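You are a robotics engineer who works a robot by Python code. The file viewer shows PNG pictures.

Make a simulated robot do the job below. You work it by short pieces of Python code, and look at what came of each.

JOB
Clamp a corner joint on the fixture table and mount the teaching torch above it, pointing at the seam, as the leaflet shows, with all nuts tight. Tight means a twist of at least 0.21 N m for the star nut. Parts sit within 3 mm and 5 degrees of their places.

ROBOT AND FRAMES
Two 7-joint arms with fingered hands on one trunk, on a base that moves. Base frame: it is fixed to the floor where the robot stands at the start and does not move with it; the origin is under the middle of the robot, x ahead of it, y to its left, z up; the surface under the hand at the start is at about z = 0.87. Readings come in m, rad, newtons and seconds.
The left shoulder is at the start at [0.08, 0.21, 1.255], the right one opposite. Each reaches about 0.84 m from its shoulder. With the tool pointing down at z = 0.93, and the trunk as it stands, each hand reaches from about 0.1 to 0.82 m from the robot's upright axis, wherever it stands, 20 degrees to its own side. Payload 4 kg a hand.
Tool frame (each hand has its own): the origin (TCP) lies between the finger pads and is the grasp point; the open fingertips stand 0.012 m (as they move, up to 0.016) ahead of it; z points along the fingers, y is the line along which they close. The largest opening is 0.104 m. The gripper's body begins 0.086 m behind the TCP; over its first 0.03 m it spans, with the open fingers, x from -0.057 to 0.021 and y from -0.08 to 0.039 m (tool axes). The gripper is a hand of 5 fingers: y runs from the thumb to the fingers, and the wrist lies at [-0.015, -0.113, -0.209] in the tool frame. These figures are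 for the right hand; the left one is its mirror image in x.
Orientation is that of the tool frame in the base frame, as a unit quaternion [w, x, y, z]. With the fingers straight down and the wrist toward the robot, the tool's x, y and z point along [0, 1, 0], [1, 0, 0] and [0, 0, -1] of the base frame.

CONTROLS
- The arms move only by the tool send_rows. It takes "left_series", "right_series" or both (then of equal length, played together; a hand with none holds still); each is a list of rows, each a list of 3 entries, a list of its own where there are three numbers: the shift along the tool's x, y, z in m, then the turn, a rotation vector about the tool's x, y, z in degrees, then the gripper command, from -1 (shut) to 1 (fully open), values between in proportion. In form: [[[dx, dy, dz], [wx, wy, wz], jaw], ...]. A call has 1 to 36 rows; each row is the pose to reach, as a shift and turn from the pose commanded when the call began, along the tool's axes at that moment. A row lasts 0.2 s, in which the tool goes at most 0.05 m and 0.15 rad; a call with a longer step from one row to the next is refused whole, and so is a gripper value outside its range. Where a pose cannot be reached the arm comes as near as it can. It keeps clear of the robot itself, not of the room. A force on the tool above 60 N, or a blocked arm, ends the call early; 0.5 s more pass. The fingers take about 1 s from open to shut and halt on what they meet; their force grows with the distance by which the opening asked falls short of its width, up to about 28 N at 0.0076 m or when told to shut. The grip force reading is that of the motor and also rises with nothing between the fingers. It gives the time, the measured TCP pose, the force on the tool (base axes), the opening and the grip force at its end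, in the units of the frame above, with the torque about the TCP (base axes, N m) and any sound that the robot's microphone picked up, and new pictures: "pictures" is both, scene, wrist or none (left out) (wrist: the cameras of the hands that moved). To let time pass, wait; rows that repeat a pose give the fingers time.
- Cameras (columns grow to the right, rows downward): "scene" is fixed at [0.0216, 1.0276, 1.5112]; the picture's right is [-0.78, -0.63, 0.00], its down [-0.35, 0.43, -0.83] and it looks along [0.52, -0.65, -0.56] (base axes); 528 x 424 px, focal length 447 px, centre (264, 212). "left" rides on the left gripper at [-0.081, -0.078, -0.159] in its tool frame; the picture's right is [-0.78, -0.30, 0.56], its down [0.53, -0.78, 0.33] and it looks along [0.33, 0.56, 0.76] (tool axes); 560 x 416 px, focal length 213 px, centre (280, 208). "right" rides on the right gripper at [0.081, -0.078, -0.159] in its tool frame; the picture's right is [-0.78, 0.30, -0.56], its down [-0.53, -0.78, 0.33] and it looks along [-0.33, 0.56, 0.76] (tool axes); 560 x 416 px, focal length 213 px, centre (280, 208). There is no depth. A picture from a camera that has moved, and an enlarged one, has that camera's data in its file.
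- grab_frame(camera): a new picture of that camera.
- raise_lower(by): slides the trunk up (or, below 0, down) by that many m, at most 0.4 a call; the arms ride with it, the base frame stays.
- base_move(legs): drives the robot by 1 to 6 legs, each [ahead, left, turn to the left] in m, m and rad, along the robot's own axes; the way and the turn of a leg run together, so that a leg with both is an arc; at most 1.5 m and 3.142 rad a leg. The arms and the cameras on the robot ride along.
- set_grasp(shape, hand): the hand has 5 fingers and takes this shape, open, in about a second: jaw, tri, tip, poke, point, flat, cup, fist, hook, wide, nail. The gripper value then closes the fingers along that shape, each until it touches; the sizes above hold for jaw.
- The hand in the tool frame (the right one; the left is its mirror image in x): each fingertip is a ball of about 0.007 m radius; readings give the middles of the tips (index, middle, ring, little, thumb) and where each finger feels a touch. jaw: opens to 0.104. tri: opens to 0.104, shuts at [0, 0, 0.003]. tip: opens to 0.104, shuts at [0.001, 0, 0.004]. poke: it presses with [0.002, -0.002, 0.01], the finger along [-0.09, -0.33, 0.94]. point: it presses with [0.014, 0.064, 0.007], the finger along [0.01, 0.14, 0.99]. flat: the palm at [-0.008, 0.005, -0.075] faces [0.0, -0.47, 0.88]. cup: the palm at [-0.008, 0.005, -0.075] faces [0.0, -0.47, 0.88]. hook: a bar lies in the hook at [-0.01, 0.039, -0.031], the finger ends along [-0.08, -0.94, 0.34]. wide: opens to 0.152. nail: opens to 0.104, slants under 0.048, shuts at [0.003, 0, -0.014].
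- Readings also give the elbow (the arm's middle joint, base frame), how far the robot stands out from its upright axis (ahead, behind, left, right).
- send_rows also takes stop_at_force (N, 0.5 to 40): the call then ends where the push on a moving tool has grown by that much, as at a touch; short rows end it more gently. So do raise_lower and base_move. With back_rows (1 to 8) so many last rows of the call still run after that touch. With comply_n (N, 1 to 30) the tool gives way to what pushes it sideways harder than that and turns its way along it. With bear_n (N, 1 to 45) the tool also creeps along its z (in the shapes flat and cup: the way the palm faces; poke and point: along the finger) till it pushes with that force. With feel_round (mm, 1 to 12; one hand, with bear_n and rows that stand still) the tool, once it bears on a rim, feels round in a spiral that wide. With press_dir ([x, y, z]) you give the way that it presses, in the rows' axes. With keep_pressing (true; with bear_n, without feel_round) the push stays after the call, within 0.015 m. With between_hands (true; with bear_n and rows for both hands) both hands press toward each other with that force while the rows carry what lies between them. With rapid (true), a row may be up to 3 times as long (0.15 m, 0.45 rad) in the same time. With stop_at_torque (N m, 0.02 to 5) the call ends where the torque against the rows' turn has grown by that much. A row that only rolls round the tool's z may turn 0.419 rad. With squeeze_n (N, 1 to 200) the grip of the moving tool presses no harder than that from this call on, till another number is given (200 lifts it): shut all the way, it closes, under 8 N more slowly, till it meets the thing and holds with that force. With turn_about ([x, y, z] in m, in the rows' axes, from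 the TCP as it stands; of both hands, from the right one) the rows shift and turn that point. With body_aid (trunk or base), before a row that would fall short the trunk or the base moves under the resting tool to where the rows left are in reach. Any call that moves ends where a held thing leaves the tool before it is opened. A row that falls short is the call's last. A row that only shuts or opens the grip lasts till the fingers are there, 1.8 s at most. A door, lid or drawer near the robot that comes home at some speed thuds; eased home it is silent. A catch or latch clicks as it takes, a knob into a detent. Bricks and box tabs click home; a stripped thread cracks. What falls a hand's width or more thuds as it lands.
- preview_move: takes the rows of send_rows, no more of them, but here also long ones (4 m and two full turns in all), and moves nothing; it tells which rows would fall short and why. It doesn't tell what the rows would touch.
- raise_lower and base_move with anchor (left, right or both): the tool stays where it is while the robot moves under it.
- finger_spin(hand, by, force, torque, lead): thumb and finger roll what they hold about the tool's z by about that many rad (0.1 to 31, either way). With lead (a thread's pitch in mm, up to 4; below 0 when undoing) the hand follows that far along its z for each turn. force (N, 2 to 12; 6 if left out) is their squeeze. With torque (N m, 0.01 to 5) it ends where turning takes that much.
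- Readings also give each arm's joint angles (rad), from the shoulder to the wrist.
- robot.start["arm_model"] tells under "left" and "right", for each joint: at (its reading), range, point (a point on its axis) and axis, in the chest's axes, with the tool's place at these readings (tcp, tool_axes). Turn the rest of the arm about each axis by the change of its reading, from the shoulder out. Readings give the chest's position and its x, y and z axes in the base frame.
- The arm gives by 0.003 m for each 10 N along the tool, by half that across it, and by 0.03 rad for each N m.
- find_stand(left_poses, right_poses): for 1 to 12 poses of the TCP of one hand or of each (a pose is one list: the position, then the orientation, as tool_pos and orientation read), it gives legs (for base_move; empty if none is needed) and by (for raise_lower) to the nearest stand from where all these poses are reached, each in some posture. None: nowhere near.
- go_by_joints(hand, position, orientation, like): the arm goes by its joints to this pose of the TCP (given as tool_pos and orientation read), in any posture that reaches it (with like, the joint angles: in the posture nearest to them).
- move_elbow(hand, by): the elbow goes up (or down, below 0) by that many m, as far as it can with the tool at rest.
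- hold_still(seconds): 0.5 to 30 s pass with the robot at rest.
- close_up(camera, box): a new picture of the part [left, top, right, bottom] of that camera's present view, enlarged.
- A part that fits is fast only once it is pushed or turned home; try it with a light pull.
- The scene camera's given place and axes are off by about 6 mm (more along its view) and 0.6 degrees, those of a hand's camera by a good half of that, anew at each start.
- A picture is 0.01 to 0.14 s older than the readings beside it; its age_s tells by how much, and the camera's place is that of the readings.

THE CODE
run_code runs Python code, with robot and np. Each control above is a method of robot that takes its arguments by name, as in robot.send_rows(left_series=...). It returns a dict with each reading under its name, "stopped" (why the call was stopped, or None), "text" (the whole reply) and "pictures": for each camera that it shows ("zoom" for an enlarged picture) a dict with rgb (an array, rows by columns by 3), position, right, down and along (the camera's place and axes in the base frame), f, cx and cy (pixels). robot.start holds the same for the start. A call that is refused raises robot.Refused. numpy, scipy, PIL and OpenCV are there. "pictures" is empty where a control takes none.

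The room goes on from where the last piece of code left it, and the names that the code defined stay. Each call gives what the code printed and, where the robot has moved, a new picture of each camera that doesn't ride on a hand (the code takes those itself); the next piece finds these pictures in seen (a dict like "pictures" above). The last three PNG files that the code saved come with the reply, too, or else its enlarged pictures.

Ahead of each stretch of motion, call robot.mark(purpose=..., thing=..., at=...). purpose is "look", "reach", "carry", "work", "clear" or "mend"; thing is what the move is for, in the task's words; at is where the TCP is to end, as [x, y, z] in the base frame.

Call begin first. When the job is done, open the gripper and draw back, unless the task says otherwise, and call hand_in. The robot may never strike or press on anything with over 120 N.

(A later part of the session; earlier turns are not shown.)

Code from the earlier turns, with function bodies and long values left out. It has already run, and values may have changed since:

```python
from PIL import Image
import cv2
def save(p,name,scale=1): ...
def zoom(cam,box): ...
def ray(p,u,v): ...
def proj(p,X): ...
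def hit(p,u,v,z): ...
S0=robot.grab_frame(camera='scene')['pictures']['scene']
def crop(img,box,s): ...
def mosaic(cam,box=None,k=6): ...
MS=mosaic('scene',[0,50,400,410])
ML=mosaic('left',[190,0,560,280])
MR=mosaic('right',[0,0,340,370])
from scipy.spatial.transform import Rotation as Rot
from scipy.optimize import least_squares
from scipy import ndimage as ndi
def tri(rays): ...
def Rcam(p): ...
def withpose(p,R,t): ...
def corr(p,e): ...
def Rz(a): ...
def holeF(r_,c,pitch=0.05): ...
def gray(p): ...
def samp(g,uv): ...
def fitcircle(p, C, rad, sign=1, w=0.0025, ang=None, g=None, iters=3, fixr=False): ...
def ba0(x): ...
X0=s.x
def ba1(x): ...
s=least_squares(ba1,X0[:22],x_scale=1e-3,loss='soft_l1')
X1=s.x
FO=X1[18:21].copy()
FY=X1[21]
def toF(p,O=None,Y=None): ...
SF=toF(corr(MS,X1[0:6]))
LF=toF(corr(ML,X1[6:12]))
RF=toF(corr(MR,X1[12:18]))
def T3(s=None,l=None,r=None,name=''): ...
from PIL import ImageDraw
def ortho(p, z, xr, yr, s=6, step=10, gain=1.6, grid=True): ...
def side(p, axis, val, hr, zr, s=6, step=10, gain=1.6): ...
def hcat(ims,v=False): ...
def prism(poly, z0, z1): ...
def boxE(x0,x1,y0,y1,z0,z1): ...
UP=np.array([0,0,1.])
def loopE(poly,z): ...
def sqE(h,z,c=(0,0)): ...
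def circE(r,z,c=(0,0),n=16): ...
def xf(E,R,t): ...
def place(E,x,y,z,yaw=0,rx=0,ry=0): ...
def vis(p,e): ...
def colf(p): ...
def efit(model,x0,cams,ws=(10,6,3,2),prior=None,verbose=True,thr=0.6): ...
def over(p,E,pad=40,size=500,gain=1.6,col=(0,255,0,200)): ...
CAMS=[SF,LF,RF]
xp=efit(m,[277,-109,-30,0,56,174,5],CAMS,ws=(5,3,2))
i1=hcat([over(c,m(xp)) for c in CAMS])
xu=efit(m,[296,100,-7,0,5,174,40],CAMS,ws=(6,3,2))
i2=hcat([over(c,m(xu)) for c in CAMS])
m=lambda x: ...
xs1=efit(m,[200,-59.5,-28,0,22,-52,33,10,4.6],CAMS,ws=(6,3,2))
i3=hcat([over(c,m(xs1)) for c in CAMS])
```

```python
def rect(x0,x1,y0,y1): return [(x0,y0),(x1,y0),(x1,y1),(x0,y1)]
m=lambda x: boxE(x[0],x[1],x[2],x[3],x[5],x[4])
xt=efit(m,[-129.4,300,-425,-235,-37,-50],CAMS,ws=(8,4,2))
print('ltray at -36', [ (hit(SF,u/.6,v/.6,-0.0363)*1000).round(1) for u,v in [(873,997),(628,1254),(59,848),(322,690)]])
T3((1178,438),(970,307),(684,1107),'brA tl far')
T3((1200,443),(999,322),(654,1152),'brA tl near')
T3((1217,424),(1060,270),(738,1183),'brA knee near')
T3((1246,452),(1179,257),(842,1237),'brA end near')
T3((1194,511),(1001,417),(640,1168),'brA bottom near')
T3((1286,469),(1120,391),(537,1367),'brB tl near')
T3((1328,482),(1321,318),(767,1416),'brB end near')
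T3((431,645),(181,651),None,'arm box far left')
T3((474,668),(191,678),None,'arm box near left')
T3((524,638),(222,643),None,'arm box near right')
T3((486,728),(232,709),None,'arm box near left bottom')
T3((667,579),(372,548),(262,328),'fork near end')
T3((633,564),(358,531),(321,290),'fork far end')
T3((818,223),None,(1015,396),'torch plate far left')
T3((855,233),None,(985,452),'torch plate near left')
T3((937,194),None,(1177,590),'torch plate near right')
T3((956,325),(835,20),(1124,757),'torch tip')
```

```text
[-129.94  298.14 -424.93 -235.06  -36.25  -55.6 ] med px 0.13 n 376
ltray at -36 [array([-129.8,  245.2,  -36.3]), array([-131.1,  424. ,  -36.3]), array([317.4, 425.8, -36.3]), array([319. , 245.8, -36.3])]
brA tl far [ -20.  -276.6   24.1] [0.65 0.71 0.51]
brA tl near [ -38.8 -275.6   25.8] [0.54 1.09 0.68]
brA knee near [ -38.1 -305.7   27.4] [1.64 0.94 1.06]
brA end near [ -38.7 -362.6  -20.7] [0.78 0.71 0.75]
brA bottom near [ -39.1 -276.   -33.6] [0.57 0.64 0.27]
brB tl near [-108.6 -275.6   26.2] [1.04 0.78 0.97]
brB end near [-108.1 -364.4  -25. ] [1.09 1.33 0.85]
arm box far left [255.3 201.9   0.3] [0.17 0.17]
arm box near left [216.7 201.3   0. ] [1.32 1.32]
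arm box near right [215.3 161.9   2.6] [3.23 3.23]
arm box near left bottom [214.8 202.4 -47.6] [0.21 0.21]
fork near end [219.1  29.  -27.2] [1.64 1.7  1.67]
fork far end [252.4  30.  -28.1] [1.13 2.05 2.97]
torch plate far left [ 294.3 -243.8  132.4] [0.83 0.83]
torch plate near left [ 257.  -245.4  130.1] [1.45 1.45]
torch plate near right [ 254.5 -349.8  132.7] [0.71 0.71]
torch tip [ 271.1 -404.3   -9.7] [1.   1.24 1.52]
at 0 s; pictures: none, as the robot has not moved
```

```python
def prismYZ(poly,x0,x1):
    R=np.array([[0,0,1],[1,0,0],[0,1,0.]]) # (a,b,c)->(x=c,y=a,z=b)
    return xf(prism(poly,x0,x1),R,np.zeros(3))
def brE(w=20,L=90,H=62,k=30,h=12): return prismYZ([(0,0),(0,H),(-k,H),(-L,h),(-L,0)],-w/2,w/2)
m=lambda x: place(brE(*x[4:]),*x[:4])
xb1=efit(m,[-30,-275.5,-36.3,0,20,90,62,30,12],CAMS,ws=(12,8,4,2)); i1=hcat([over(c,m(xb1),size=400) for c in CAMS])
xb2=efit(m,[-100,-275.5,-36.3,0,20,90,62,30,12],CAMS,ws=(12,8,4,2))
def armE(a=20,ih=11.5,H=46,h=20,L1=-115,L2=-153,ys=-63,yp=-95):
    return boxE(-a,a,-a,a,0,H)+sqE(ih,H)+boxE(-a,a,L1,-a,0,h)+boxE(-a,-a+7,L2,L1,0,h)+boxE(a-7,a,L2,L1,0,h)
m=lambda x: place(armE(*x[4:]),*x[:4])
xa=efit(m,[235,182,-46.3,0,20,11.5,46,20,-115,-153],CAMS,ws=(10,6,3,2)); i2=hcat([over(c,m(xa),size=400) for c in CAMS])
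def torchE(a=19,y0=18,y1=-88,t=12,yc=-68,b=17,H=90,y2=-32):
    return boxE(-a,a,y1,y0,-t,0)+boxE(-b,b,yc-b,yc+b,0,H)+circE(4,0)+circE(3.5,0,(0,y2))
m=lambda x: place(torchE(*x[4:]),*x[:4])
xto=efit(m,[275,-262,132.7,0,19,18,-88,12,-68,17,90,-32],CAMS,ws=(10,6,3,2)); i3=hcat([over(c,m(xto),size=400) for c in (SF,RF)])
hcat([i1,i2,i3],1).save('a.png')
for nm,u,v in [('post base near-left bot',301,948),('near-right bot',434,853),('far-left bot',130,834),('grey near bot',397,1047),('grey right bot',461,995),('grey left bot',340,1004),('green bot l',498,973),('green bot r',573,950),('pin1 bot',634,981),('pin2',729,1039),('pin3',526,1077),('pin4',622,1143)]:
    print(nm,(hit(SF,u/.6,v/.6,-0.0363)*1000).round(1))
```

```text
[ -30.25 -275.95  -35.09    0.15   19.66   87.2    60.57   30.44   14.42] med px 0.19 n 387
[-100.1  -276.16  -35.45    0.25   19.68   86.8    61.1    29.59   15.52] med px 0.34 n 420
[ 235.64  181.97  -49.45   -0.01   20.87   12.72   49.47   22.73 -116.79 -151.45] med px 0.34 n 853
[ 275.17 -262.64  132.35    0.63   20.97   17.48  -88.27   13.49  -67.3    17.78   91.96  -30.45] med px 0.32 n 407
post base near-left bot [139.4 394.  -36.3]
near-right bot [139.4 304.8 -36.3]
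far-left bot [295.1 395.7 -36.3]
grey near bot [ 44.2 407.8 -36.3]
grey right bot [ 44.5 366.8 -36.3]
grey left bot [ 90.4 406.6 -36.3]
green bot l [ 40.4 345.5 -36.3]
green bot r [ 20.2 311.5 -36.3]
pin1 bot [-21.6 308.4 -36.3]
pin2 [-87.5 308.6 -36.3]
pin3 [-22.2 383.5 -36.3]
pin4 [-87.7 384.  -36.3]
at 0 s; pictures: a.png
```

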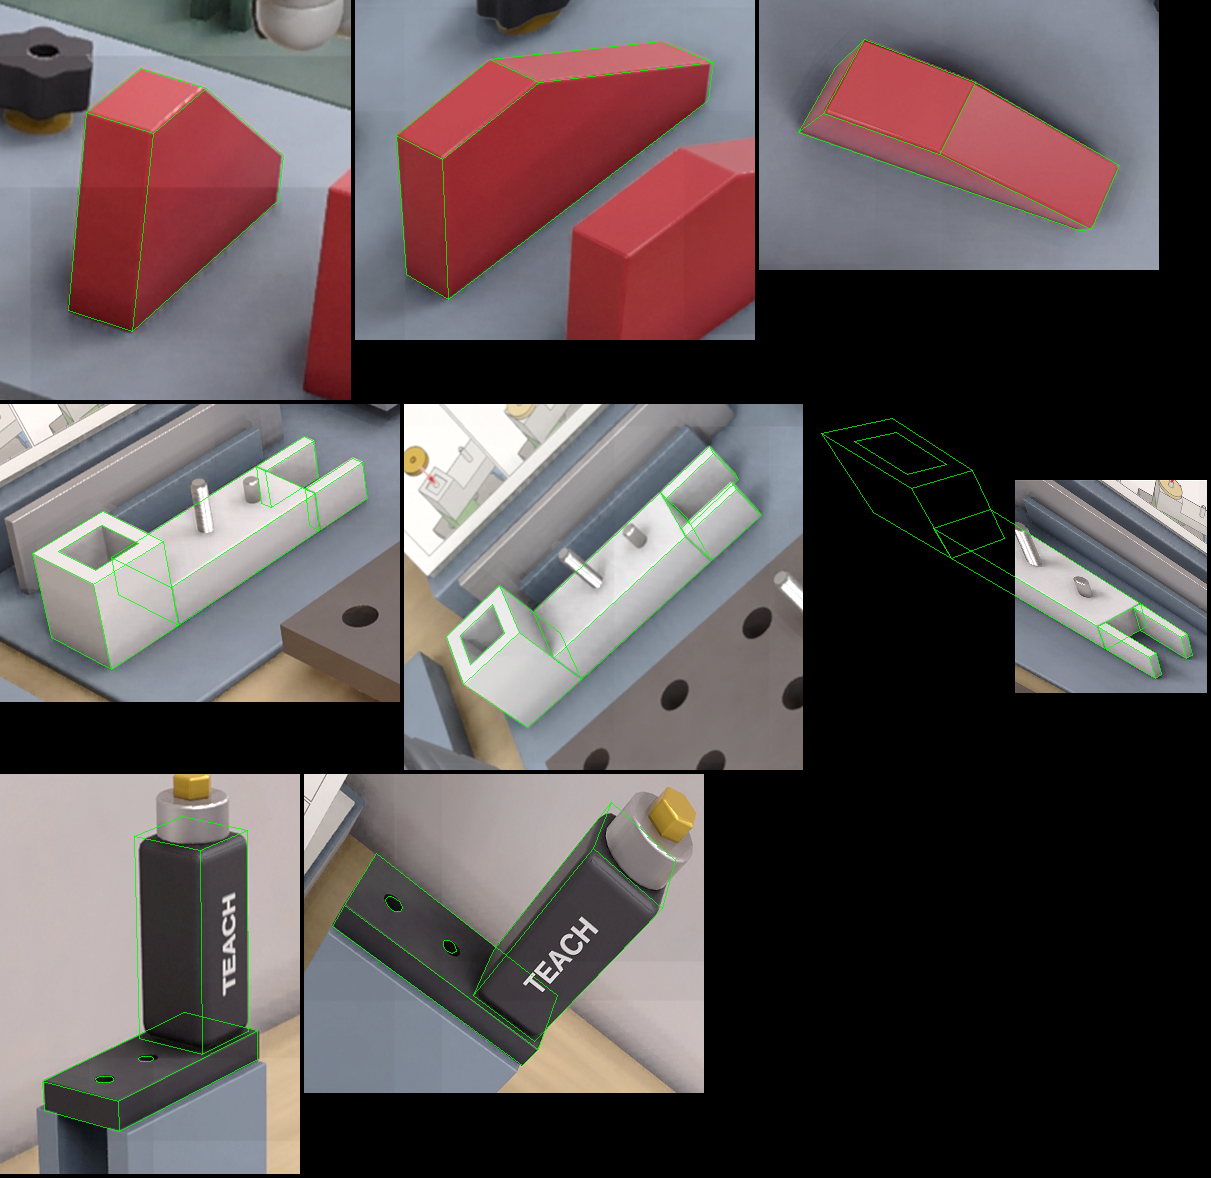

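```python
ZT=-36.3
def vert(p,base,u,v):
    d=ray(p,u,v);o=np.array(p['position'])*1000
    t=((np.array(base[:2])-o[:2])@d[:2])/(d[:2]@d[:2]); return o+t*d
print(vert(SF,(139.4,394),301/.6,934/.6),vert(SF,(44.2,407.8),370/.6,948/.6),vert(SF,(40.4,345.5),485/.6,911/.6))
print('post foot',hit(SF,226/.6,858/.6,-0.0243)*1000,hit(SF,262/.6,832/.6,-0.0243)*1000,hit(SF,354/.6,866/.6,-0.0243)*1000)
b=hit(SF,226/.6,858/.6,-0.0243)*1000;print(vert(SF,b,149/.6,622/.6))
def slE(a,ih,H): return boxE(-a,a,-a,a,0,H)+sqE(ih,H)
m=lambda x: place(slE(*x[3:]),x[0],x[1],ZT,x[2])
xg=efit(m,[65,387,0,21,12.7,70],[SF],ws=(15,8,4,2)); i1=over(SF,m(xg),size=400)
xgr=efit(m,[48,317,-30,21,12.7,45],[SF],ws=(15,8,4,2)); i2=over(SF,m(xgr),size=400)
def postE(x0=-78,x1=78,y0=-65,y1=25,t=12,a=12,H=165,hx=-75,hy=-25,hr=4.5):
    return boxE(x0,x1,y0,y1,0,t)+boxE(-a,a,-a,a,t,t+H)+circE(hr,t,(hx,hy))
m=lambda x: place(postE(*x[3:]),x[0],x[1],ZT,x[2])
xpo=efit(m,[230,370,0,-90,65,-65,25,12,12,165,-75,-25,4.5],[SF],ws=(15,8,4,2)); i3=over(SF,m(xpo),size=800,gain=2.5)
i4=ortho(SF,ZT+22,(-110,0),(290,410),s=5)
hcat([hcat([i1,i2],1),i3,i4]).save('a.png')
```

```text
[138.5341 392.1767 -26.8129] [ 44.0454 407.5084  33.445 ] [ 40.2465 345.2644   8.7754]
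post foot [218.818  381.5733 -24.3   ] [220.7768 357.041  -24.3   ] [155.4536 344.5266 -24.3   ]
[218.4168 380.6563 136.0454]
[ 64.43 387.39  -0.25  20.98  12.83  69.48] med px 0.14 n 234
[ 47.64 318.76 -29.59  20.89  12.77  44.41] med px 0.2 n 180
[244.96 363.38  -0.   -94.95  65.98 -65.51  31.14   0.    12.46 166.42 -77.4  -25.12   4.53] med px 0.08 n 274
at 0 s; pictures: a.png
```

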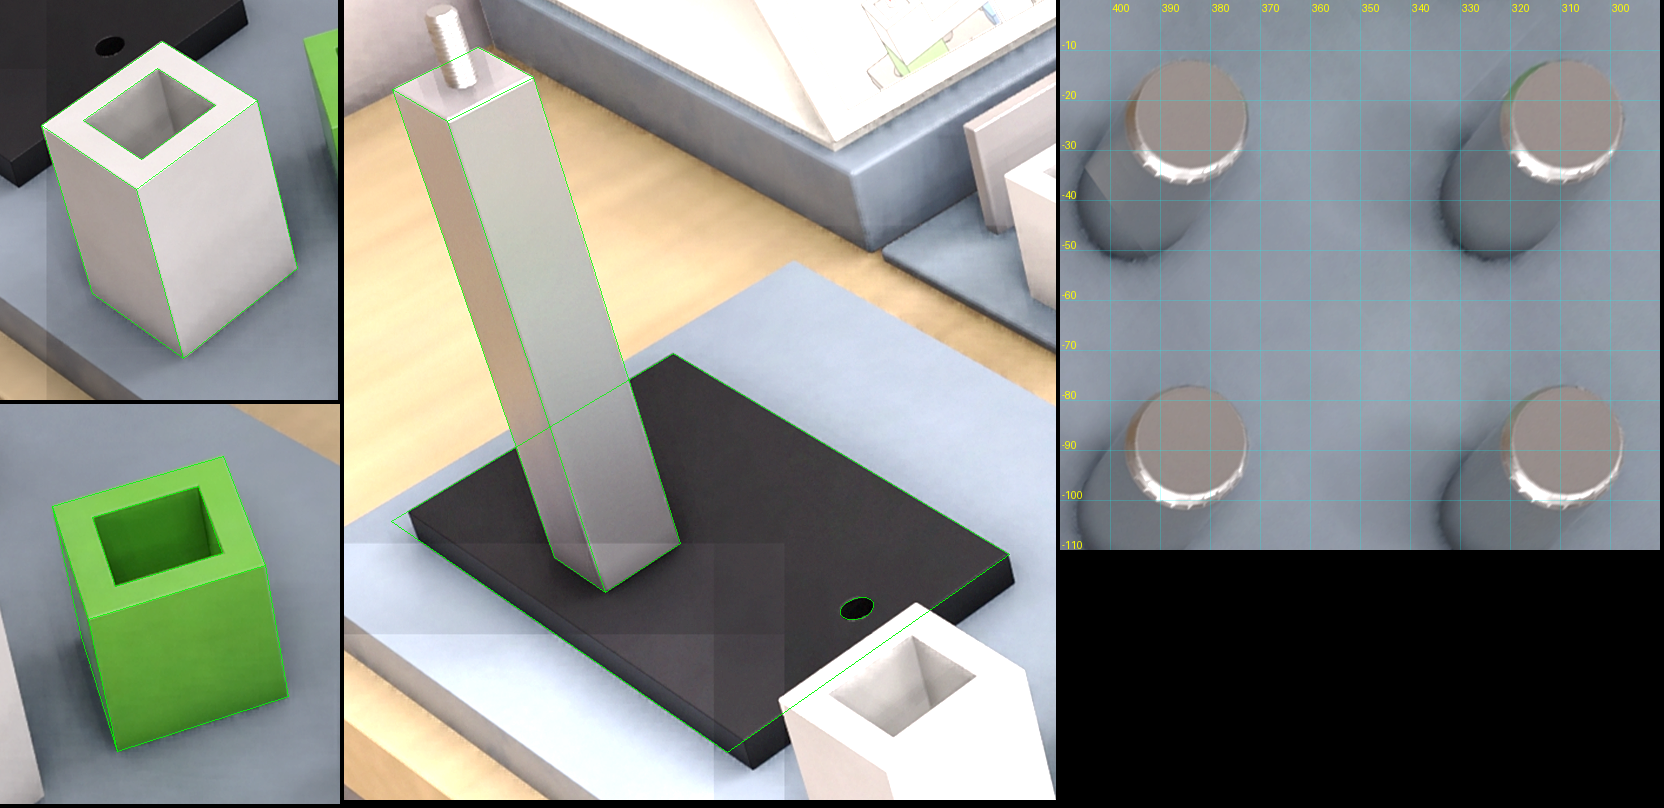

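```python
m=lambda x: place(postE(*x[3:]),x[0],x[1],ZT,x[2])
xpo=efit(m,[232,370,0,-92,63,-65,25,12,12.1,161,-75,-25,4.5],[SF],ws=(8,4,2)); i3=over(SF,m(xpo),size=600,gain=2.5)
print(vert(SF,xpo,143/.6,564/.6))
for c in [(-25,310),(-90,310),(-25,385),(-90,385)]:
    C,rad,e=fitcircle(SF,np.r_[c,ZT]/1000,0.012,ang=(80,230),w=0.002,fixr=True); print(C*1000,rad,e)
m=lambda x: place(circE(x[3],0),*x[:3])
xw=efit(m,[55.3,-286.4,-28,20],CAMS,ws=(8,4,2))
m=lambda x: place(circE(x[3],0)+circE(x[4],0),*x[:3])
xw=efit(m,[55.3,-286.4,-28,20,4],CAMS,ws=(4,2))
NUT={}
m=lambda x: place(circE(x[3],0),*x[:3])
for k,c in dict(A=(196.1,-288.4),B=(127.6,-276.7),C=(191.1,-379.2),D=(111.5,-365.2),E=(38.8,-366.8)).items():
    NUT[k]=efit(m,[*c,-14,3.8],CAMS,ws=(4,2),thr=0.3)
i4=hcat([ortho(RF,-14,(v[0]-20,v[0]+20),(v[1]-20,v[1]+20),s=7,gain=3) for v in NUT.values()])
v=NUT['B']
hcat([hcat([i3,over(SF,place(circE(14,0)+circE(8,-22),*v[:3]),size=500,gain=3,pad=20),over(LF,place(circE(14,0)+circE(8,-22),*v[:3]),size=500,gain=3,pad=20)]),i4],1).save('a.png')
```

```text
[232.15 369.09  -0.01 -93.28  64.81 -64.36  25.44  11.14  12.24 163.57 -76.08 -24.69   4.44] med px 0.13 n 277
[231.8693 368.4608 159.2296]
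[-24.8221 309.833  -36.3   ] 0.012 0.2555450813824236
[-89.5506 309.5989 -36.3   ] 0.012 0.24582344909749274
[-24.814  384.8537 -36.3   ] 0.012 0.18452518890236647
[-89.7394 384.7606 -36.3   ] 0.012 0.19578214192711701
[  55.3  -286.35  -28.2    21.  ] med px 0.16 n 133
[  55.29 -286.35  -28.14   21.01    4.36] med px 0.16 n 161
[ 195.58 -288.38  -13.63    4.18] med px 0.25 n 40
[ 127.14 -276.8   -13.69    4.18] med px 0.37 n 41
[ 190.92 -379.63  -13.7     4.13] med px 0.35 n 43
[ 111.54 -365.62  -13.88    4.16] med px 0.34 n 44
[  39.22 -367.64  -13.66    4.29] med px 0.32 n 40
at 0 s; pictures: a.png
```

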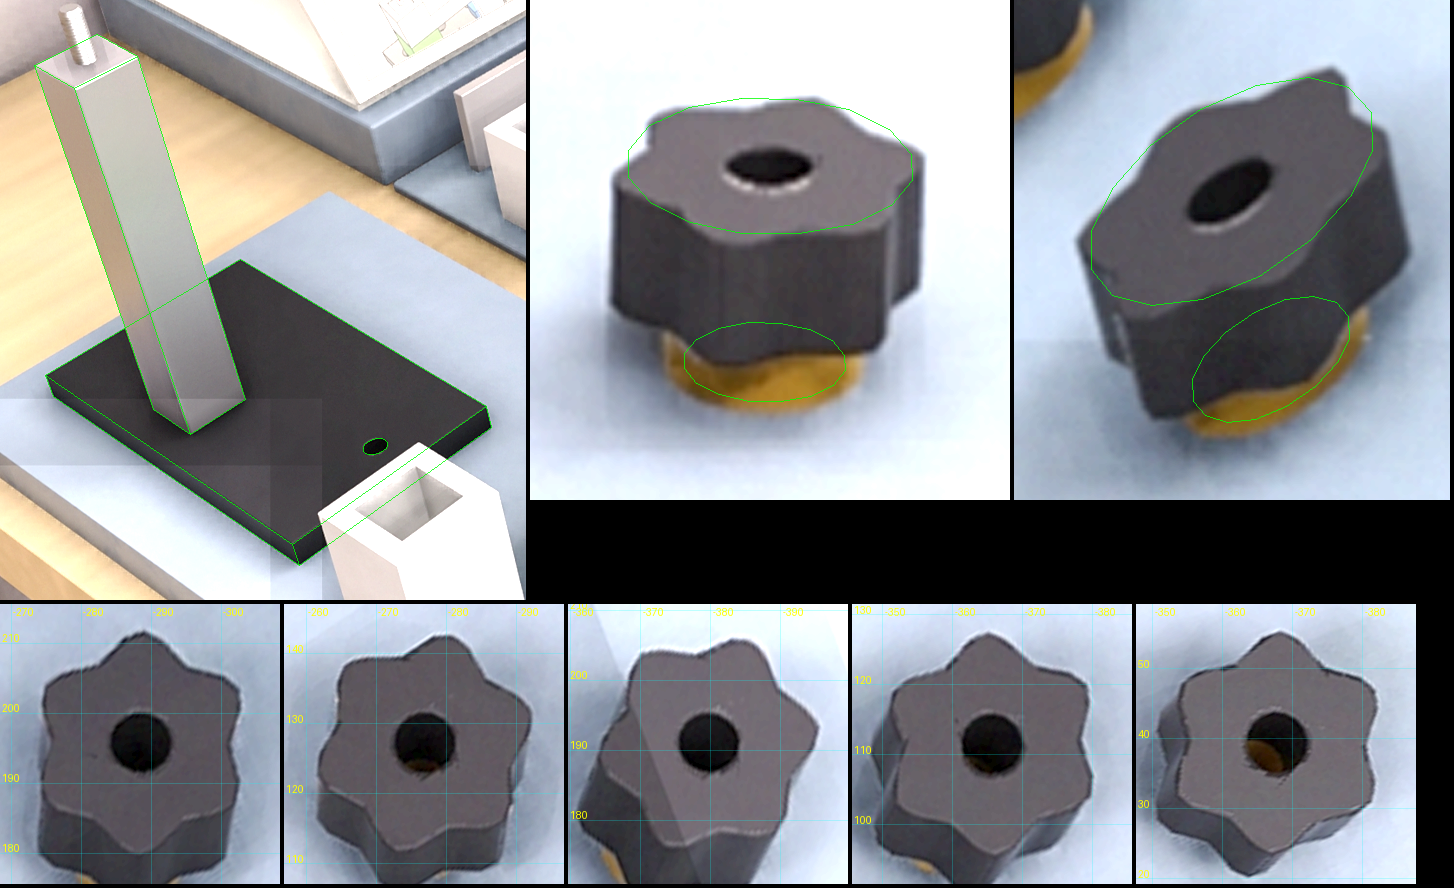

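```python
SB=corr(MS,X1[:6]); LB=corr(ML,X1[6:12]); S0c=corr(S0,X1[:6])
print('leg foot',hit(SB,1240/.6,1131/.6,0),hit(LB,1195/.7,865/.7,0))
print('bench edge',[hit(SB,u/.6,v/.6,0.856) for u,v in [(760,1260),(1300,650),(1430,520)]],[hit(LB,u/.7,v/.7,0.856) for u,v in [(360,1160),(1554,385)]])
for zz in (0.15,0.25): print('shelf',hit(SB,107/.6,1218/.6,zz))
Lfull=corr(robot.grab_frame(camera='left')['pictures']['left'],X1[6:12])
print('base front',[tri([(S0c['position'],ray(S0c,*a)),(Lfull['position'],ray(Lfull,*b))]) for a,b in [((417,357),(482,266)),((388,398),(470,318))]])
AM=robot.start['arm_model']
def fk(h,q):
    a=AM[h]; R=np.eye(3);t=np.zeros(3);pts=[];axs=[]
    for i in range(7):
        p=np.array(a['point'][i]);ax=np.array(a['axis'][i]);ax/=np.linalg.norm(ax)
        pts.append(R@p+t);axs.append(R@ax)
        Ri=Rot.from_rotvec(ax*(q[i]-a['at'][i])).as_matrix()
        t=R@(p-Ri@p)+t;R=R@Ri
    return R@np.array(a['tcp'])+t,R@np.array(a['tool_axes']).T,np.array(pts),np.array(axs)
def Rt(psi,tilt=0):  # tool down, y at azimuth psi (deg); tilt>0 leans the fingers forward
    return Rz(np.radians(psi))@Rot.from_rotvec([0,-np.radians(tilt),0]).as_matrix()@np.array([[0,1,0],[1,0,0],[0,0,-1.]])
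def ik(h,P,R,q0=None,n=60):
    rg=np.array(AM[h]['range']); mid=rg.mean(1); half=(rg[:,1]-rg[:,0])/2
    q=np.array(q0 if q0 is not None else ([0.5,1.2,-0.5,1.3,0.5,-1.2,0] if h=='right' else [0.5,1.2,-0.5,1.3,0.5,-1.2,0]),float)
    for it in range(n):
        p,Rr,pts,axs=fk(h,q); e=np.r_[P-p,0.3*Rot.from_matrix(R@Rr.T).as_rotvec()]
        J=np.vstack([np.cross(axs,p-pts).T,0.3*axs.T]); Ji=J.T@np.linalg.inv(J@J.T+1e-4*np.eye(6))
        u=(q-mid)/half; dq=Ji@e+(np.eye(7)-Ji@J)@(-0.4*u**5)*(it<n-8)
        q=np.clip(q+dq*min(1,0.3/np.abs(dq).max()),rg[:,0],rg[:,1])
    return q,np.linalg.norm(e),np.min(np.minimum(q-rg[:,0],rg[:,1]-q)),pts[3]
print(fk('left',[0,1,0,1.3,0,-1,0])[0],fk('right',[0,1,0,1.3,0,-1,0])[0])
POSES={'left':[('pin',-90,385,-20,0),('pinpl',100,-50,15,-30),('pinpl',-100,-50,15,-30),('up',295,100,-18,0),('uph',295,100,60,0),('uppl',0,-71,28,-90),('post',231,370,100,0),('postpl',0,150,170,0),('slv',0,150,260,0),('arm',235,150,-30,0),('armpl',0,118,220,0)],
'right':[('br',-100,-300,5,0),('brpl',50,-100,40,0),('brpl',-50,-100,40,0),('plate',277,-110,-32,0),('platepl',0,-40,6,90),('strap',200,-60,-32,0),('strappl',75,25,14,0),('strappl',-75,25,14,0),('nut',191,-380,-20,0),('nutpl',-75,125,30,40),('nuttop',0,150,220,40),('torch',275,-330,190,0),('torchup',275,-330,260,0),('torchpl',0,19,260,0)]}
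def evalstand(bx,by,dz,verbose=True):
    for h in POSES:
        o=[]
        for nm,x,y,z_,psi in POSES[h]:
            P=np.array([x/1000-bx,y/1000-by,z_/1000+FO[2]-1.2548-dz])
            q,e,mg,el=ik(h,P,Rt(psi)); o.append('%s %s'%(nm,'%.2f'%mg if e<1e-3 else 'X%.0f'%(e*1000)))
        print(bx,by,dz,h,' | '.join(o))
for st in [(-0.45,0,0),(-0.45,0,0.08),(-0.42,0,0.05),(-0.48,0,0.0)]: evalstand(*st)
```

```text
leg foot [ 0.4987 -0.0815  0.    ] [ 0.503  -0.0824  0.    ]
bench edge [array([0.3631, 0.7409, 0.856 ]), array([0.4011, 0.1755, 0.856 ]), array([ 0.4061, -0.0406,  0.856 ])] [array([0.368 , 0.5896, 0.856 ]), array([ 0.4101, -0.0377,  0.856 ])]
shelf [1.241  0.7953 0.15  ]
shelf [1.1517 0.8121 0.25  ]
base front [(array([0.2171, 0.1542, 0.5133]), [np.float64(0.019487729012136433), np.float64(0.019487729012136516)]), (array([0.1721, 0.2738, 0.4821]), [np.float64(0.040684257153674915), np.float64(0.04068425715367494)])]
[ 0.747   0.1931 -0.0591] [ 0.747  -0.197  -0.0599]
-0.45 0 0 left pin 0.47 | pinpl 0.80 | pinpl 0.49 | up 0.32 | uph 0.51 | uppl 0.80 | post 0.80 | postpl 0.47 | slv 0.39 | arm 0.86 | armpl 0.44
-0.45 0 0 right br 0.35 | brpl 0.43 | brpl 0.35 | plate 0.49 | platepl 0.75 | strap 0.90 | strappl 0.50 | strappl 0.30 | nut 0.94 | nutpl 0.57 | nuttop 0.60 | torch 0.64 | torchup 0.55 | torchpl 0.31
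-0.45 0 0.08 left pin 0.73 | pinpl 0.99 | pinpl 0.73 | up X12 | uph 0.31 | uppl 0.85 | post 0.78 | postpl 0.39 | slv 0.47 | arm 0.62 | armpl 0.49
-0.45 0 0.08 right br 0.55 | brpl 0.69 | brpl 0.57 | plate 0.04 | platepl 0.77 | strap 0.74 | strappl 0.73 | strappl 0.57 | nut 0.73 | nutpl 0.77 | nuttop 0.67 | torch 0.66 | torchup 0.65 | torchpl 0.41
-0.42 0 0.05 left pin 0.61 | pinpl 0.86 | pinpl 0.59 | up 0.47 | uph 0.68 | uppl 0.82 | post 0.83 | postpl 0.36 | slv 0.39 | arm 0.92 | armpl 0.39
-0.42 0 0.05 right br 0.40 | brpl 0.57 | brpl 0.42 | plate 0.59 | platepl 0.75 | strap 0.97 | strappl 0.60 | strappl 0.44 | nut 0.99 | nutpl 0.64 | nuttop 0.63 | torch 0.74 | torchup 0.66 | torchpl 0.34
-0.48 0 0.0 left pin 0.51 | pinpl 0.85 | pinpl 0.51 | up X15 | uph 0.08 | uppl 0.79 | post 0.66 | postpl 0.58 | slv 0.42 | arm 0.64 | armpl 0.47
-0.48 0 0.0 right br 0.43 | brpl 0.49 | brpl 0.36 | plate 0.05 | platepl 0.74 | strap 0.77 | strappl 0.57 | strappl 0.34 | nut 0.76 | nutpl 0.63 | nuttop 0.62 | torch 0.34 | torchup 0.19 | torchpl 0.34
at 0 s; pictures: none, as the robot has not moved
```

```python
print([hit(Lfull,470,318,zz) for zz in (0.15,0.25,0.35)])
def F2B(p): return FO+Rz(FY)@(np.array(p,float)/1000)
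def B2F(p): return Rz(-FY)@(np.array(p,float)-FO)*1000
def quat(R): q=Rot.from_matrix(R).as_quat(); return [float(q[3]),*map(float,q[:3])]
def q2R(q): return Rot.from_quat([q[1],q[2],q[3],q[0]]).as_matrix()
def RB(psi,tilt=0): return Rz(FY)@Rt(psi,tilt)
lp=[[*map(float,F2B(p[1:4])),*quat(RB(p[4]))] for p in POSES['left']]
rp=[[*map(float,F2B(p[1:4])),*quat(RB(p[4]))] for p in POSES['right'][:12]]
print(robot.find_stand(left_poses=lp,right_poses=rp)['text'])
q0=np.array(robot.start['left_joint angles'])
for psi in (0,-20,-40):
  q1,e,mg,el=ik('left',np.array([-0.025+0.45,0.31,0.12+FO[2]-1.2548]),Rt(psi)); print(psi,q1,e,mg,el)
q1=ik('left',np.array([-0.025+0.45,0.31,0.12+FO[2]-1.2548]),Rt(0))[0]
for t in np.linspace(0,1,7):
    p,R,pts,_=fk('left',q0+(q1-q0)*t); print(round(t,2),p+[0,0,1.2548],R[:,2],pts[3]+[0,0,1.2548])
```

```text
[array([0.1072, 0.2417, 0.15  ]), array([0.1153, 0.2469, 0.25  ]), array([0.1234, 0.2521, 0.35  ])]
legs: [[0.225, 0.45, 0.0]]
by: 0.1
0 [ 1.4537  0.9697 -1.2847  2.1056  0.8732 -1.4888  0.3892] 6.314980623620012e-16 0.4138214215492526 [ 0.0874  0.453  -0.1733]
-20 [ 1.4723  0.9596 -1.2141  1.997   1.1299 -1.4486 -0.0598] 3.17928515588056e-16 0.395221168597341 [ 0.0831  0.4506 -0.1768]
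-40 [ 1.4623  1.0659 -1.2384  1.8514  1.4273 -1.413  -0.449 ] 3.2097585955849407e-16 0.40519489062798186 [ 0.0872  0.4681 -0.1497]
0.0 [0.2729 0.3783 1.1655] [ 0.002  0.    -1.   ] [0.0172 0.4699 1.1208]
0.17 [0.2236 0.3361 1.0254] [-0.2043 -0.4893 -0.8478] [-0.0666  0.3639  1.0426]
0.33 [0.2544 0.2245 0.9795] [-0.1322 -0.813  -0.5671] [-0.053   0.2486  0.9877]
0.5 [0.3475 0.1533 1.0316] [-0.019  -0.9002 -0.4351] [0.0341 0.1949 0.9582]
0.67 [0.4229 0.148  1.1067] [ 0.0969 -0.8141 -0.5725] [0.1286 0.2364 0.9605]
0.83 [0.4568 0.1922 1.1132] [ 0.1792 -0.4928 -0.8515] [0.1571 0.3479 1.0015]
1.0 [0.425  0.31   1.0265] [ 0. -0. -1.] [0.0874 0.453  1.0815]
at 0 s; pictures: scene
```

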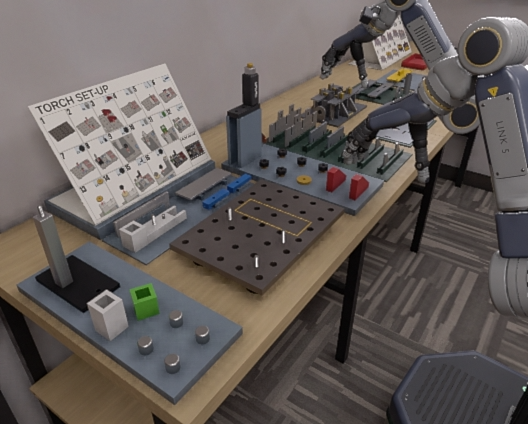

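```python
ST=dict(robot.start)
def upd(r,show=False):
    global ST
    ST.update({k:v for k,v in r.items() if k not in('pictures',)})
    if show: print(r['text'])
    elif r.get('stopped'): print('STOPPED',r['stopped'])
    return r
tgt=F2B([-450,0,0]); x0,y0,h0=ST['robot x, y, heading']; dth=FY-h0
d=Rz(-h0-dth/2)@np.array([tgt[0]-x0,tgt[1]-y0,0]); print(d,dth)
robot.mark(purpose='reach',thing='stand in front of the fixture table, for the locating pins',at=[0.365,0.738,1.164])
r=upd(robot.base_move(legs=[[float(d[0]),float(d[1]),float(dth)]]),True)
```

```text
[0.1221 0.336  0.    ] 0.06920396845326084
t: 3.0
left_tool_pos: [0.36, 0.7443, 1.1625]
left_orientation: [0.0, 0.683, 0.73, -0.002]
left_force: [0.1, -0.5, 0.1]
left_wrist_torque: [0.0, -0.03, -0.03]
left_grip_width: 0.1039
left_gripper_force: 0.1
left_shape: jaw
left_fingertips: [[-0.0054, 0.0577, 0.0031], [0.0104, 0.0594, 0.0039], [0.0281, 0.0597, -0.0006], [0.0431, 0.0564, -0.019], [-0.0001, -0.0585, 0.0024]]
left_joint angles: [-1.384, -1.162, 2.564, 2.206, 1.595, -1.974, 0.211]
left_elbow: [0.0955, 0.8147, 1.1188]
right_tool_pos: [0.6815, 0.4081, 1.1609]
right_orientation: [0.0, 0.682, 0.731, -0.001]
right_force: [-0.4, 0.0, -0.8]
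right_wrist_torque: [-0.03, 0.0, 0.03]
right_grip_width: 0.1035
right_gripper_force: 0.0
right_shape: jaw
right_fingertips: [[0.0054, 0.0581, 0.0034], [-0.0106, 0.0592, 0.0039], [-0.0279, 0.0592, -0.0003], [-0.0431, 0.0562, -0.0193], [-0.0005, -0.0595, 0.0026]]
right_joint angles: [-0.592, 1.183, 0.11, 1.304, -0.426, -1.866, 0.264]
right_elbow: [0.4134, 0.3081, 1.1246]
trunk travel left (down, up): [-0.63, 0.21]
robot x, y, heading: [0.1119, 0.3431, 0.064]
stands out: [0.651, 0.27, 0.535, 0.297]
chest position: [0.1116, 0.3475, 1.2552]
chest axes: [[0.9977, 0.0683, -0.002], [-0.0683, 0.9977, -0.0018], [0.0018, 0.002, 1.0]]
at 3 s; pictures: scene
```

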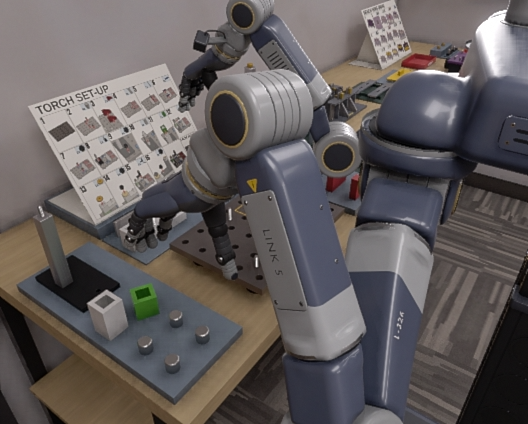

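```python
EM={'left':X1[6:12].copy(),'right':X1[12:18].copy(),'scene':X1[:6].copy()}
VIEWS=[dict(cam=c,nom={k:v for k,v in p.items() if k not in('rgb','g','cf')},R=Rcam(f),t=np.array(f['position'])) for c,p,f in (('left',ML,LF),('right',MR,RF))]
BLOCKED=set()
def nomF(p,cam): return toF(corr(p,EM[cam]))
def boxfor(cam,pts,pad=8):
    p=robot.grab_frame(camera=cam)['pictures'][cam]; f=nomF(p,cam)
    uv=proj(f,np.array(pts)/1000); h,w=p['rgb'].shape[:2]
    lo=np.maximum(uv.min(0)-pad,0);hi=np.minimum(uv.max(0)+pad,[w,h]); return [int(lo[0]),int(lo[1]),int(hi[0]),int(hi[1])]
def gridfit(p,cam,store=True,verbose=True):
    f=nomF(p,cam); gray(f); p['g']=f['g']; H,W=f['g'].shape; f0=f
    for rnd,w in enumerate((0.005,0.002)):
        ob=[]
        for r_ in range(5):
            for c in range(7):
                if (r_,c) in BLOCKED: continue
                C=holeF(r_,c); uv=proj(f,C+0.011*np.array([[1,0,0],[-1,0,0],[0,1,0],[0,-1,0]]))
                if (C-f['position'])@f['along']<0.05 or uv.min()<0 or uv[:,0].max()>W or uv[:,1].max()>H: continue
                C2,rad,e=fitcircle(f,C,0.008,w=w,iters=3 if rnd==0 else 2)
                if abs(rad-0.008)<0.0003 and e<0.2: ob.append((C,proj(f,C2)))
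        if len(ob)<5: 
            if verbose: print('gridfit: too few',len(ob))
            return f0
        P=np.array([o[0] for o in ob]);U=np.array([o[1] for o in ob])
        s=least_squares(lambda e:np.r_[(proj(corr(f0,e),P)-U).ravel()/0.2,e[:3]/0.004,e[3:]/0.008],np.zeros(6),x_scale=1e-3,loss='soft_l1')
        f=corr(f0,s.x)
    if verbose: print('gridfit',cam,len(ob),'res',(np.median(np.abs(s.fun[:-6]))*.2).round(2),'dpos',((f['position']-f0['position'])*1000).round(2),'drot',(Rcam(f0)@s.x[3:]*1000).round(1))
    if store and len(ob)>=8: VIEWS.append(dict(cam=cam,nom={k:v for k,v in p.items() if k not in('rgb','g','cf')},R=Rcam(f),t=np.array(f['position'])))
    return f
def look(cam,box=None,k=3,fit=True):
    p=mosaic(cam,box,k); f=gridfit(p,cam) if fit else nomF(p,cam); f['nom']={k:v for k,v in p.items() if k not in('rgb','g','cf')}; return f
def show(p,name,size=1100,gain=1.4):
    im=Image.fromarray((255*np.clip(p['rgb']/255*gain,0,1)**0.85).astype(np.uint8)); s=size/max(im.size)
    im=im.resize((int(im.width*s),int(im.height*s)),Image.LANCZOS)
    if name: im.save(name)
    return im
L1=look('left'); R1=look('right'); hcat([show(L1,None,800),show(R1,None,800)]).save('a.png')
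def calib(verbose=True):
    global FO,FY
    def res(x):
        o=[]
        for v in VIEWS:
            f=toF(corr(v['nom'],x[4:10] if v['cam']=='left' else x[10:16]),x[:3],x[3]); w=v.get('w',1)
            dR=Rcam(f)@v['R'].T
            P=f['position']+0.2*f['along']; P2=v['t']+0.2*v['R'][:,2]
            o+=[w*(P-P2)/0.0005,w*Rot.from_matrix(dR).as_rotvec()/0.002]
        o+=[x[4:7]/.003,x[7:10]/.006,x[10:13]/.003,x[13:16]/.006]
        return np.concatenate(o)
    s=least_squares(res,np.r_[FO,FY,EM['left'],EM['right']],x_scale=1e-3,loss='soft_l1')
    FO=s.x[:3].copy();FY=s.x[3];EM['left']=s.x[4:10].copy();EM['right']=s.x[10:].copy()
    if verbose:
        print('F',FO,FY,'L',EM['left'],'R',EM['right'])
        rr=s.fun[:-12].reshape(-1,6)*[.5,.5,.5,2,2,2]
        print('rms',np.sqrt((rr**2).mean(0)).round(2)); print(rr[-4:].round(1))
calib()
```

```text
gridfit left 20 res 0.03 dpos [4.33 0.53 0.89] drot [1.2 2.4 1.3]
gridfit right 23 res 0.03 dpos [ 2.2  -1.35  0.86] drot [ 0.5 -0.5 -0.1]
F [0.5609 0.3677 0.9062] 0.07295009685448621 L [ 0.0004 -0.0008  0.0016 -0.0122 -0.0081 -0.004 ] R [ 0.0008  0.0005 -0.0012  0.0061 -0.0013 -0.0048]
rms [0.52 0.59 0.4  0.53 0.87 0.62]
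[[ 0.7  0.7  0.4  0.4  1.1  0.1]
 [-0.1 -0.2  0.4  0.2 -0.2 -0.4]
 [-0.7 -0.9 -0.3 -0.9 -1.3 -1.1]
 [ 0.1  0.3 -0.5 -0.3  0.3 -0.3]]
at 3 s; pictures: a.png
```

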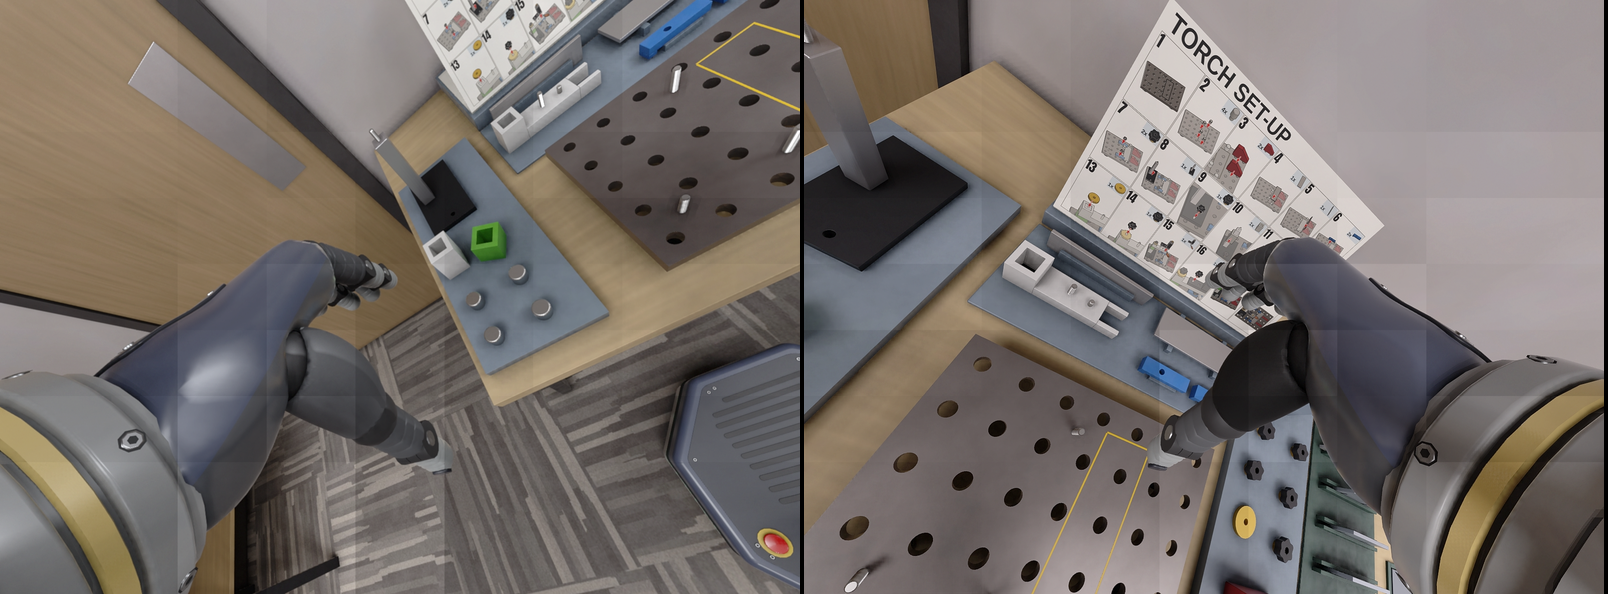

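```python
GR={'left':1.0,'right':1.0}
def gv(mm): return float(np.clip(2*mm/104-1,-1,1))
def pose(h): return B2F(ST[h+'_tool_pos']), Rz(-FY)@q2R(ST[h+'_orientation'])
def angs(R):
    M=R@Rt(0).T; e=Rot.from_matrix(M).as_euler('ZYX',degrees=True); return np.array([e[0],-e[1],e[2]])
def stat(h):
    p,R=pose(h); print(h,'F',p.round(1),'yaw,tilt,roll',angs(R).round(1),'f',(Rz(-FY)@ST[h+'_force']).round(1),'tq',(Rz(-FY)@ST[h+'_wrist_torque']).round(2),'w',round(ST[h+'_grip_width']*1000,1),'gf',ST[h+'_gripper_force'],'t',ST['t'])
def mkrows(h,wps,v=40,w=7.5,blend=35,acc=2.0,dec=3.0,start=None,hold=0):
    # wps: (pos, R or None or yaw, grip or None)
    p0,R0=pose(h) if start is None else start
    K=[np.r_[0,0,0,0,0,0,GR[h]]]
    for wp in wps:
        p=np.array(wp[0],float); R=wp[1] if len(wp)>1 else None; g=wp[2] if len(wp)>2 else None
        if R is not None and np.isscalar(R): R=Rt(R)
        rv=K[-1][3:6] if R is None else Rot.from_matrix(R0.T@R).as_rotvec(degrees=True)
        K.append(np.r_[R0.T@(p-p0),rv,K[-1][6] if g is None else g])
    K=np.array(K); D=[K[0]]
    for i in range(1,len(K)-1):
        la=np.linalg.norm(K[i,:3]-K[i-1,:3])+1e-9; lb=np.linalg.norm(K[i+1,:3]-K[i,:3])+1e-9
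        b=blend[i-1] if hasattr(blend,'__len__') else blend
        a=K[i]+(K[i-1]-K[i])*min(0.5,b/la); c=K[i]+(K[i+1]-K[i])*min(0.5,b/lb)
        for t in np.linspace(0,1,12): D.append((1-t)**2*a+2*t*(1-t)*K[i]+t*t*c)
    D.append(K[-1]); D=np.array(D); d=np.diff(D,axis=0)
    s=np.r_[0,np.cumsum(np.maximum.reduce([np.linalg.norm(d[:,:3],axis=1)/v,np.linalg.norm(d[:,3:6],axis=1)/w,np.abs(d[:,6])/0.5])+1e-9)]
    L=s[-1]; ad=(acc+dec)/2
    T=L+ad if L>ad else 2*np.sqrt(L*ad)
    n=max(1,int(np.ceil(T))); tt=np.linspace(0,T,400)
    vel=np.clip(np.minimum(tt/acc,(T-tt)/dec),0,1); ss=np.cumsum(vel); ss=ss/ss[-1]*L
    sr=np.interp(np.arange(1,n+1)*T/n,tt,ss)
    Q=np.stack([np.interp(sr,s,D[:,j]) for j in range(7)],1); Q[-1]=K[-1]
    rows=[[[float(a)/1000 for a in q[:3]],[float(a) for a in q[3:6]],float(np.clip(q[6],-1,1))] for q in Q]
    return rows+[rows[-1]]*hold
def send(h,rows,show=False,**kw):
    r=upd(robot.send_rows(**{h+'_series':rows},**kw),show); GR[h]=rows[-1][2]
    if not show:
        ex=[l for l in r['text'].split('\n') if not any(l.startswith(k) for k in('t:','left_','right_','trunk','robot x','stands','chest'))]
        if ex: print('  |',' '.join(ex))
    stat(h); return r
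def move(h,wps,show=False,kw={},**k): return send(h,mkrows(h,wps,**k),show,**kw)
def prev(h,wps,**k):
    rows=mkrows(h,wps,**k); print(len(rows),robot.preview_move(**{h+'_series':rows})['text'])
def mark(purpose,thing,p): robot.mark(purpose=purpose,thing=thing,at=[float(round(a,4)) for a in F2B(p)])
stat('right'); stat('left')
wp=[((-30,-300,150),0,None)]
prev('right',wp)
mark('reach','red bracket (wait above it, clear of the left arm)',wp[-1][0])
r=move('right',wp)
mark('reach','locating pin',(-25,310,110))
r=upd(robot.set_grasp(shape='tri',hand='left'),True)
```

```text
right F [123.2  31.5 254.7] yaw,tilt,roll [-0.2 -0.1 -0.1] f [-0.4  0.  -0.8] tq [-0.03  0.    0.03] w 103.5 gf 0.0 t 3.0
left F [-172.9  390.2  256.3] yaw,tilt,roll [-0.4 -0.2 -0.2] f [ 0.1 -0.5  0.1] tq [-0.   -0.03 -0.03] w 103.9 gf 0.1 t 3.0
12 every row is in reach
right fingertips at the last pose, as now bent (base frame): [[0.608, 0.075, 1.054], [0.611, 0.058, 1.053], [0.612, 0.041, 1.057], [0.611, 0.026, 1.076], [0.492, 0.061, 1.055]]
  | right joints allow a turn about the tool's z of: [4.014, -1.92]
right F [ -31.3 -301.   150.7] yaw,tilt,roll [-0.2 -0.1 -0.1] f [ 0.1 -0.2  0.5] tq [-0.02  0.05  0.01] w 103.5 gf 0.1 t 6.5
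t: 7.4
left_tool_pos: [0.36, 0.7441, 1.1626]
left_orientation: [0.0, 0.682, 0.731, -0.002]
left_force: [0.3, -0.4, 0.5]
left_wrist_torque: [-0.01, -0.01, -0.02]
left_grip_width: 0.1023
left_gripper_force: 0.1
left_shape: tri
left_fingertips: [[-0.007, 0.0582, 0.0026], [0.0087, 0.0589, 0.0038], [0.0253, -0.0066, -0.0512], [0.0363, -0.0082, -0.0553], [-0.0001, -0.0585, 0.0024]]
left_joint angles: [-1.384, -1.161, 2.562, 2.203, 1.593, -1.972, 0.208]
left_elbow: [0.0944, 0.8174, 1.1199]
right_tool_pos: [0.5505, 0.0644, 1.0567]
right_orientation: [0.0, 0.682, 0.731, -0.001]
right_force: [-0.1, 0.2, -0.4]
right_wrist_torque: [0.01, -0.03, -0.02]
right_grip_width: 0.1035
right_gripper_force: 0.1
right_shape: jaw
right_fingertips: [[0.0054, 0.0581, 0.0034], [-0.0106, 0.0592, 0.0039], [-0.0279, 0.0592, -0.0003], [-0.0431, 0.0562, -0.0193], [-0.0005, -0.0595, 0.0026]]
right_joint angles: [-0.428, 0.946, 1.091, 2.138, -0.468, -2.014, -1.018]
right_elbow: [0.4015, 0.2686, 1.0724]
trunk travel left (down, up): [-0.63, 0.21]
robot x, y, heading: [0.1119, 0.3431, 0.064]
stands out: [0.497, 0.27, 0.534, 0.371]
chest position: [0.1113, 0.3444, 1.2548]
chest axes: [[0.9977, 0.0682, -0.0016], [-0.0682, 0.9977, -0.001], [0.0015, 0.0011, 1.0]]
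at 7 s; pictures: scene
```

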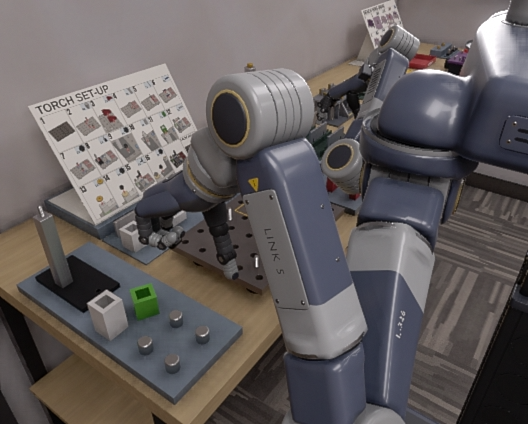

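```python
def chest(): return np.array(ST['chest position']),np.array(ST['chest axes']).T
def ikF(h,p,R,q0=None,n=60):
    c,A=chest(); return ik(h,A.T@(F2B(p)-c),A.T@Rz(FY)@R,q0,n)
def fkF(h,q):
    c,A=chest(); p,R,pts,_=fk(h,q); return B2F(c+A@p),Rz(-FY)@A@R,np.array([B2F(c+A@x) for x in pts])
def jpath(h,q1,n=7):
    q0=np.array(ST[h+'_joint angles'])
    for t in np.linspace(0,1,n):
        p,R,pts=fkF(h,q0+(q1-q0)*t); print(round(t,2),'tcp',p.round(0),'z',R[:,2].round(2),'elbow',pts[3].round(0))
for q0 in ([0.6,0.7,-0.4,2.1,0.3,-1.8,0],[1.0,0.8,-0.9,2.1,0.6,-1.6,0.2]):
    q1,e,mg,el=ikF('right',(-30,-300,120),Rt(0),q0,n=8); print(q1,e,mg); jpath('right',q1)
R2=look('right'); show(R2,'a.png')
```

```text
[ 0.7561  0.4561 -0.3528  2.1262  0.4079 -1.903  -0.129 ] 2.8145262189367527e-15 0.10411425420073184
0.0 tcp [ -34. -303.  151.] z [-0. -0. -1.] elbow [-164.  -89.  166.]
0.17 tcp [ -18. -339.  185.] z [ 0.1  -0.11 -0.99] elbow [-163. -139.  144.]
0.33 tcp [  -8. -358.  204.] z [ 0.16 -0.19 -0.97] elbow [-174. -186.  124.]
0.5 tcp [  -4. -361.  206.] z [ 0.17 -0.22 -0.96] elbow [-196. -226.  107.]
0.67 tcp [  -5. -351.  188.] z [ 0.15 -0.2  -0.97] elbow [-225. -257.   93.]
0.83 tcp [ -13. -331.  157.] z [ 0.09 -0.12 -0.99] elbow [-259. -278.   81.]
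1.0 tcp [ -30. -300.  120.] z [ 0.  0. -1.] elbow [-295. -287.   71.]
[ 1.2244  0.6411 -0.9258  2.1262  0.6466 -1.7498  0.1409] 1.0125150394224867e-14 0.2573306707880396
0.0 tcp [ -34. -303.  151.] z [-0. -0. -1.] elbow [-164.  -89.  166.]
0.17 tcp [  -5. -353.  217.] z [ 0.19 -0.16 -0.97] elbow [-153. -156.  150.]
0.33 tcp [  11. -375.  261.] z [ 0.29 -0.28 -0.91] elbow [-162. -222.  136.]
0.5 tcp [  20. -373.  270.] z [ 0.32 -0.33 -0.89] elbow [-189. -280.  124.]
0.67 tcp [  20. -359.  242.] z [ 0.28 -0.3  -0.91] elbow [-230. -325.  114.]
0.83 tcp [   5. -335.  186.] z [ 0.17 -0.19 -0.97] elbow [-279. -355.  107.]
1.0 tcp [ -30. -300.  120.] z [ 0.  0. -1.] elbow [-332. -368.  101.]
gridfit right 15 res 0.03 dpos [-0.94  0.09  0.21] drot [ 0.7 -0.5 -0.9]
at 7 s; pictures: a.png
```

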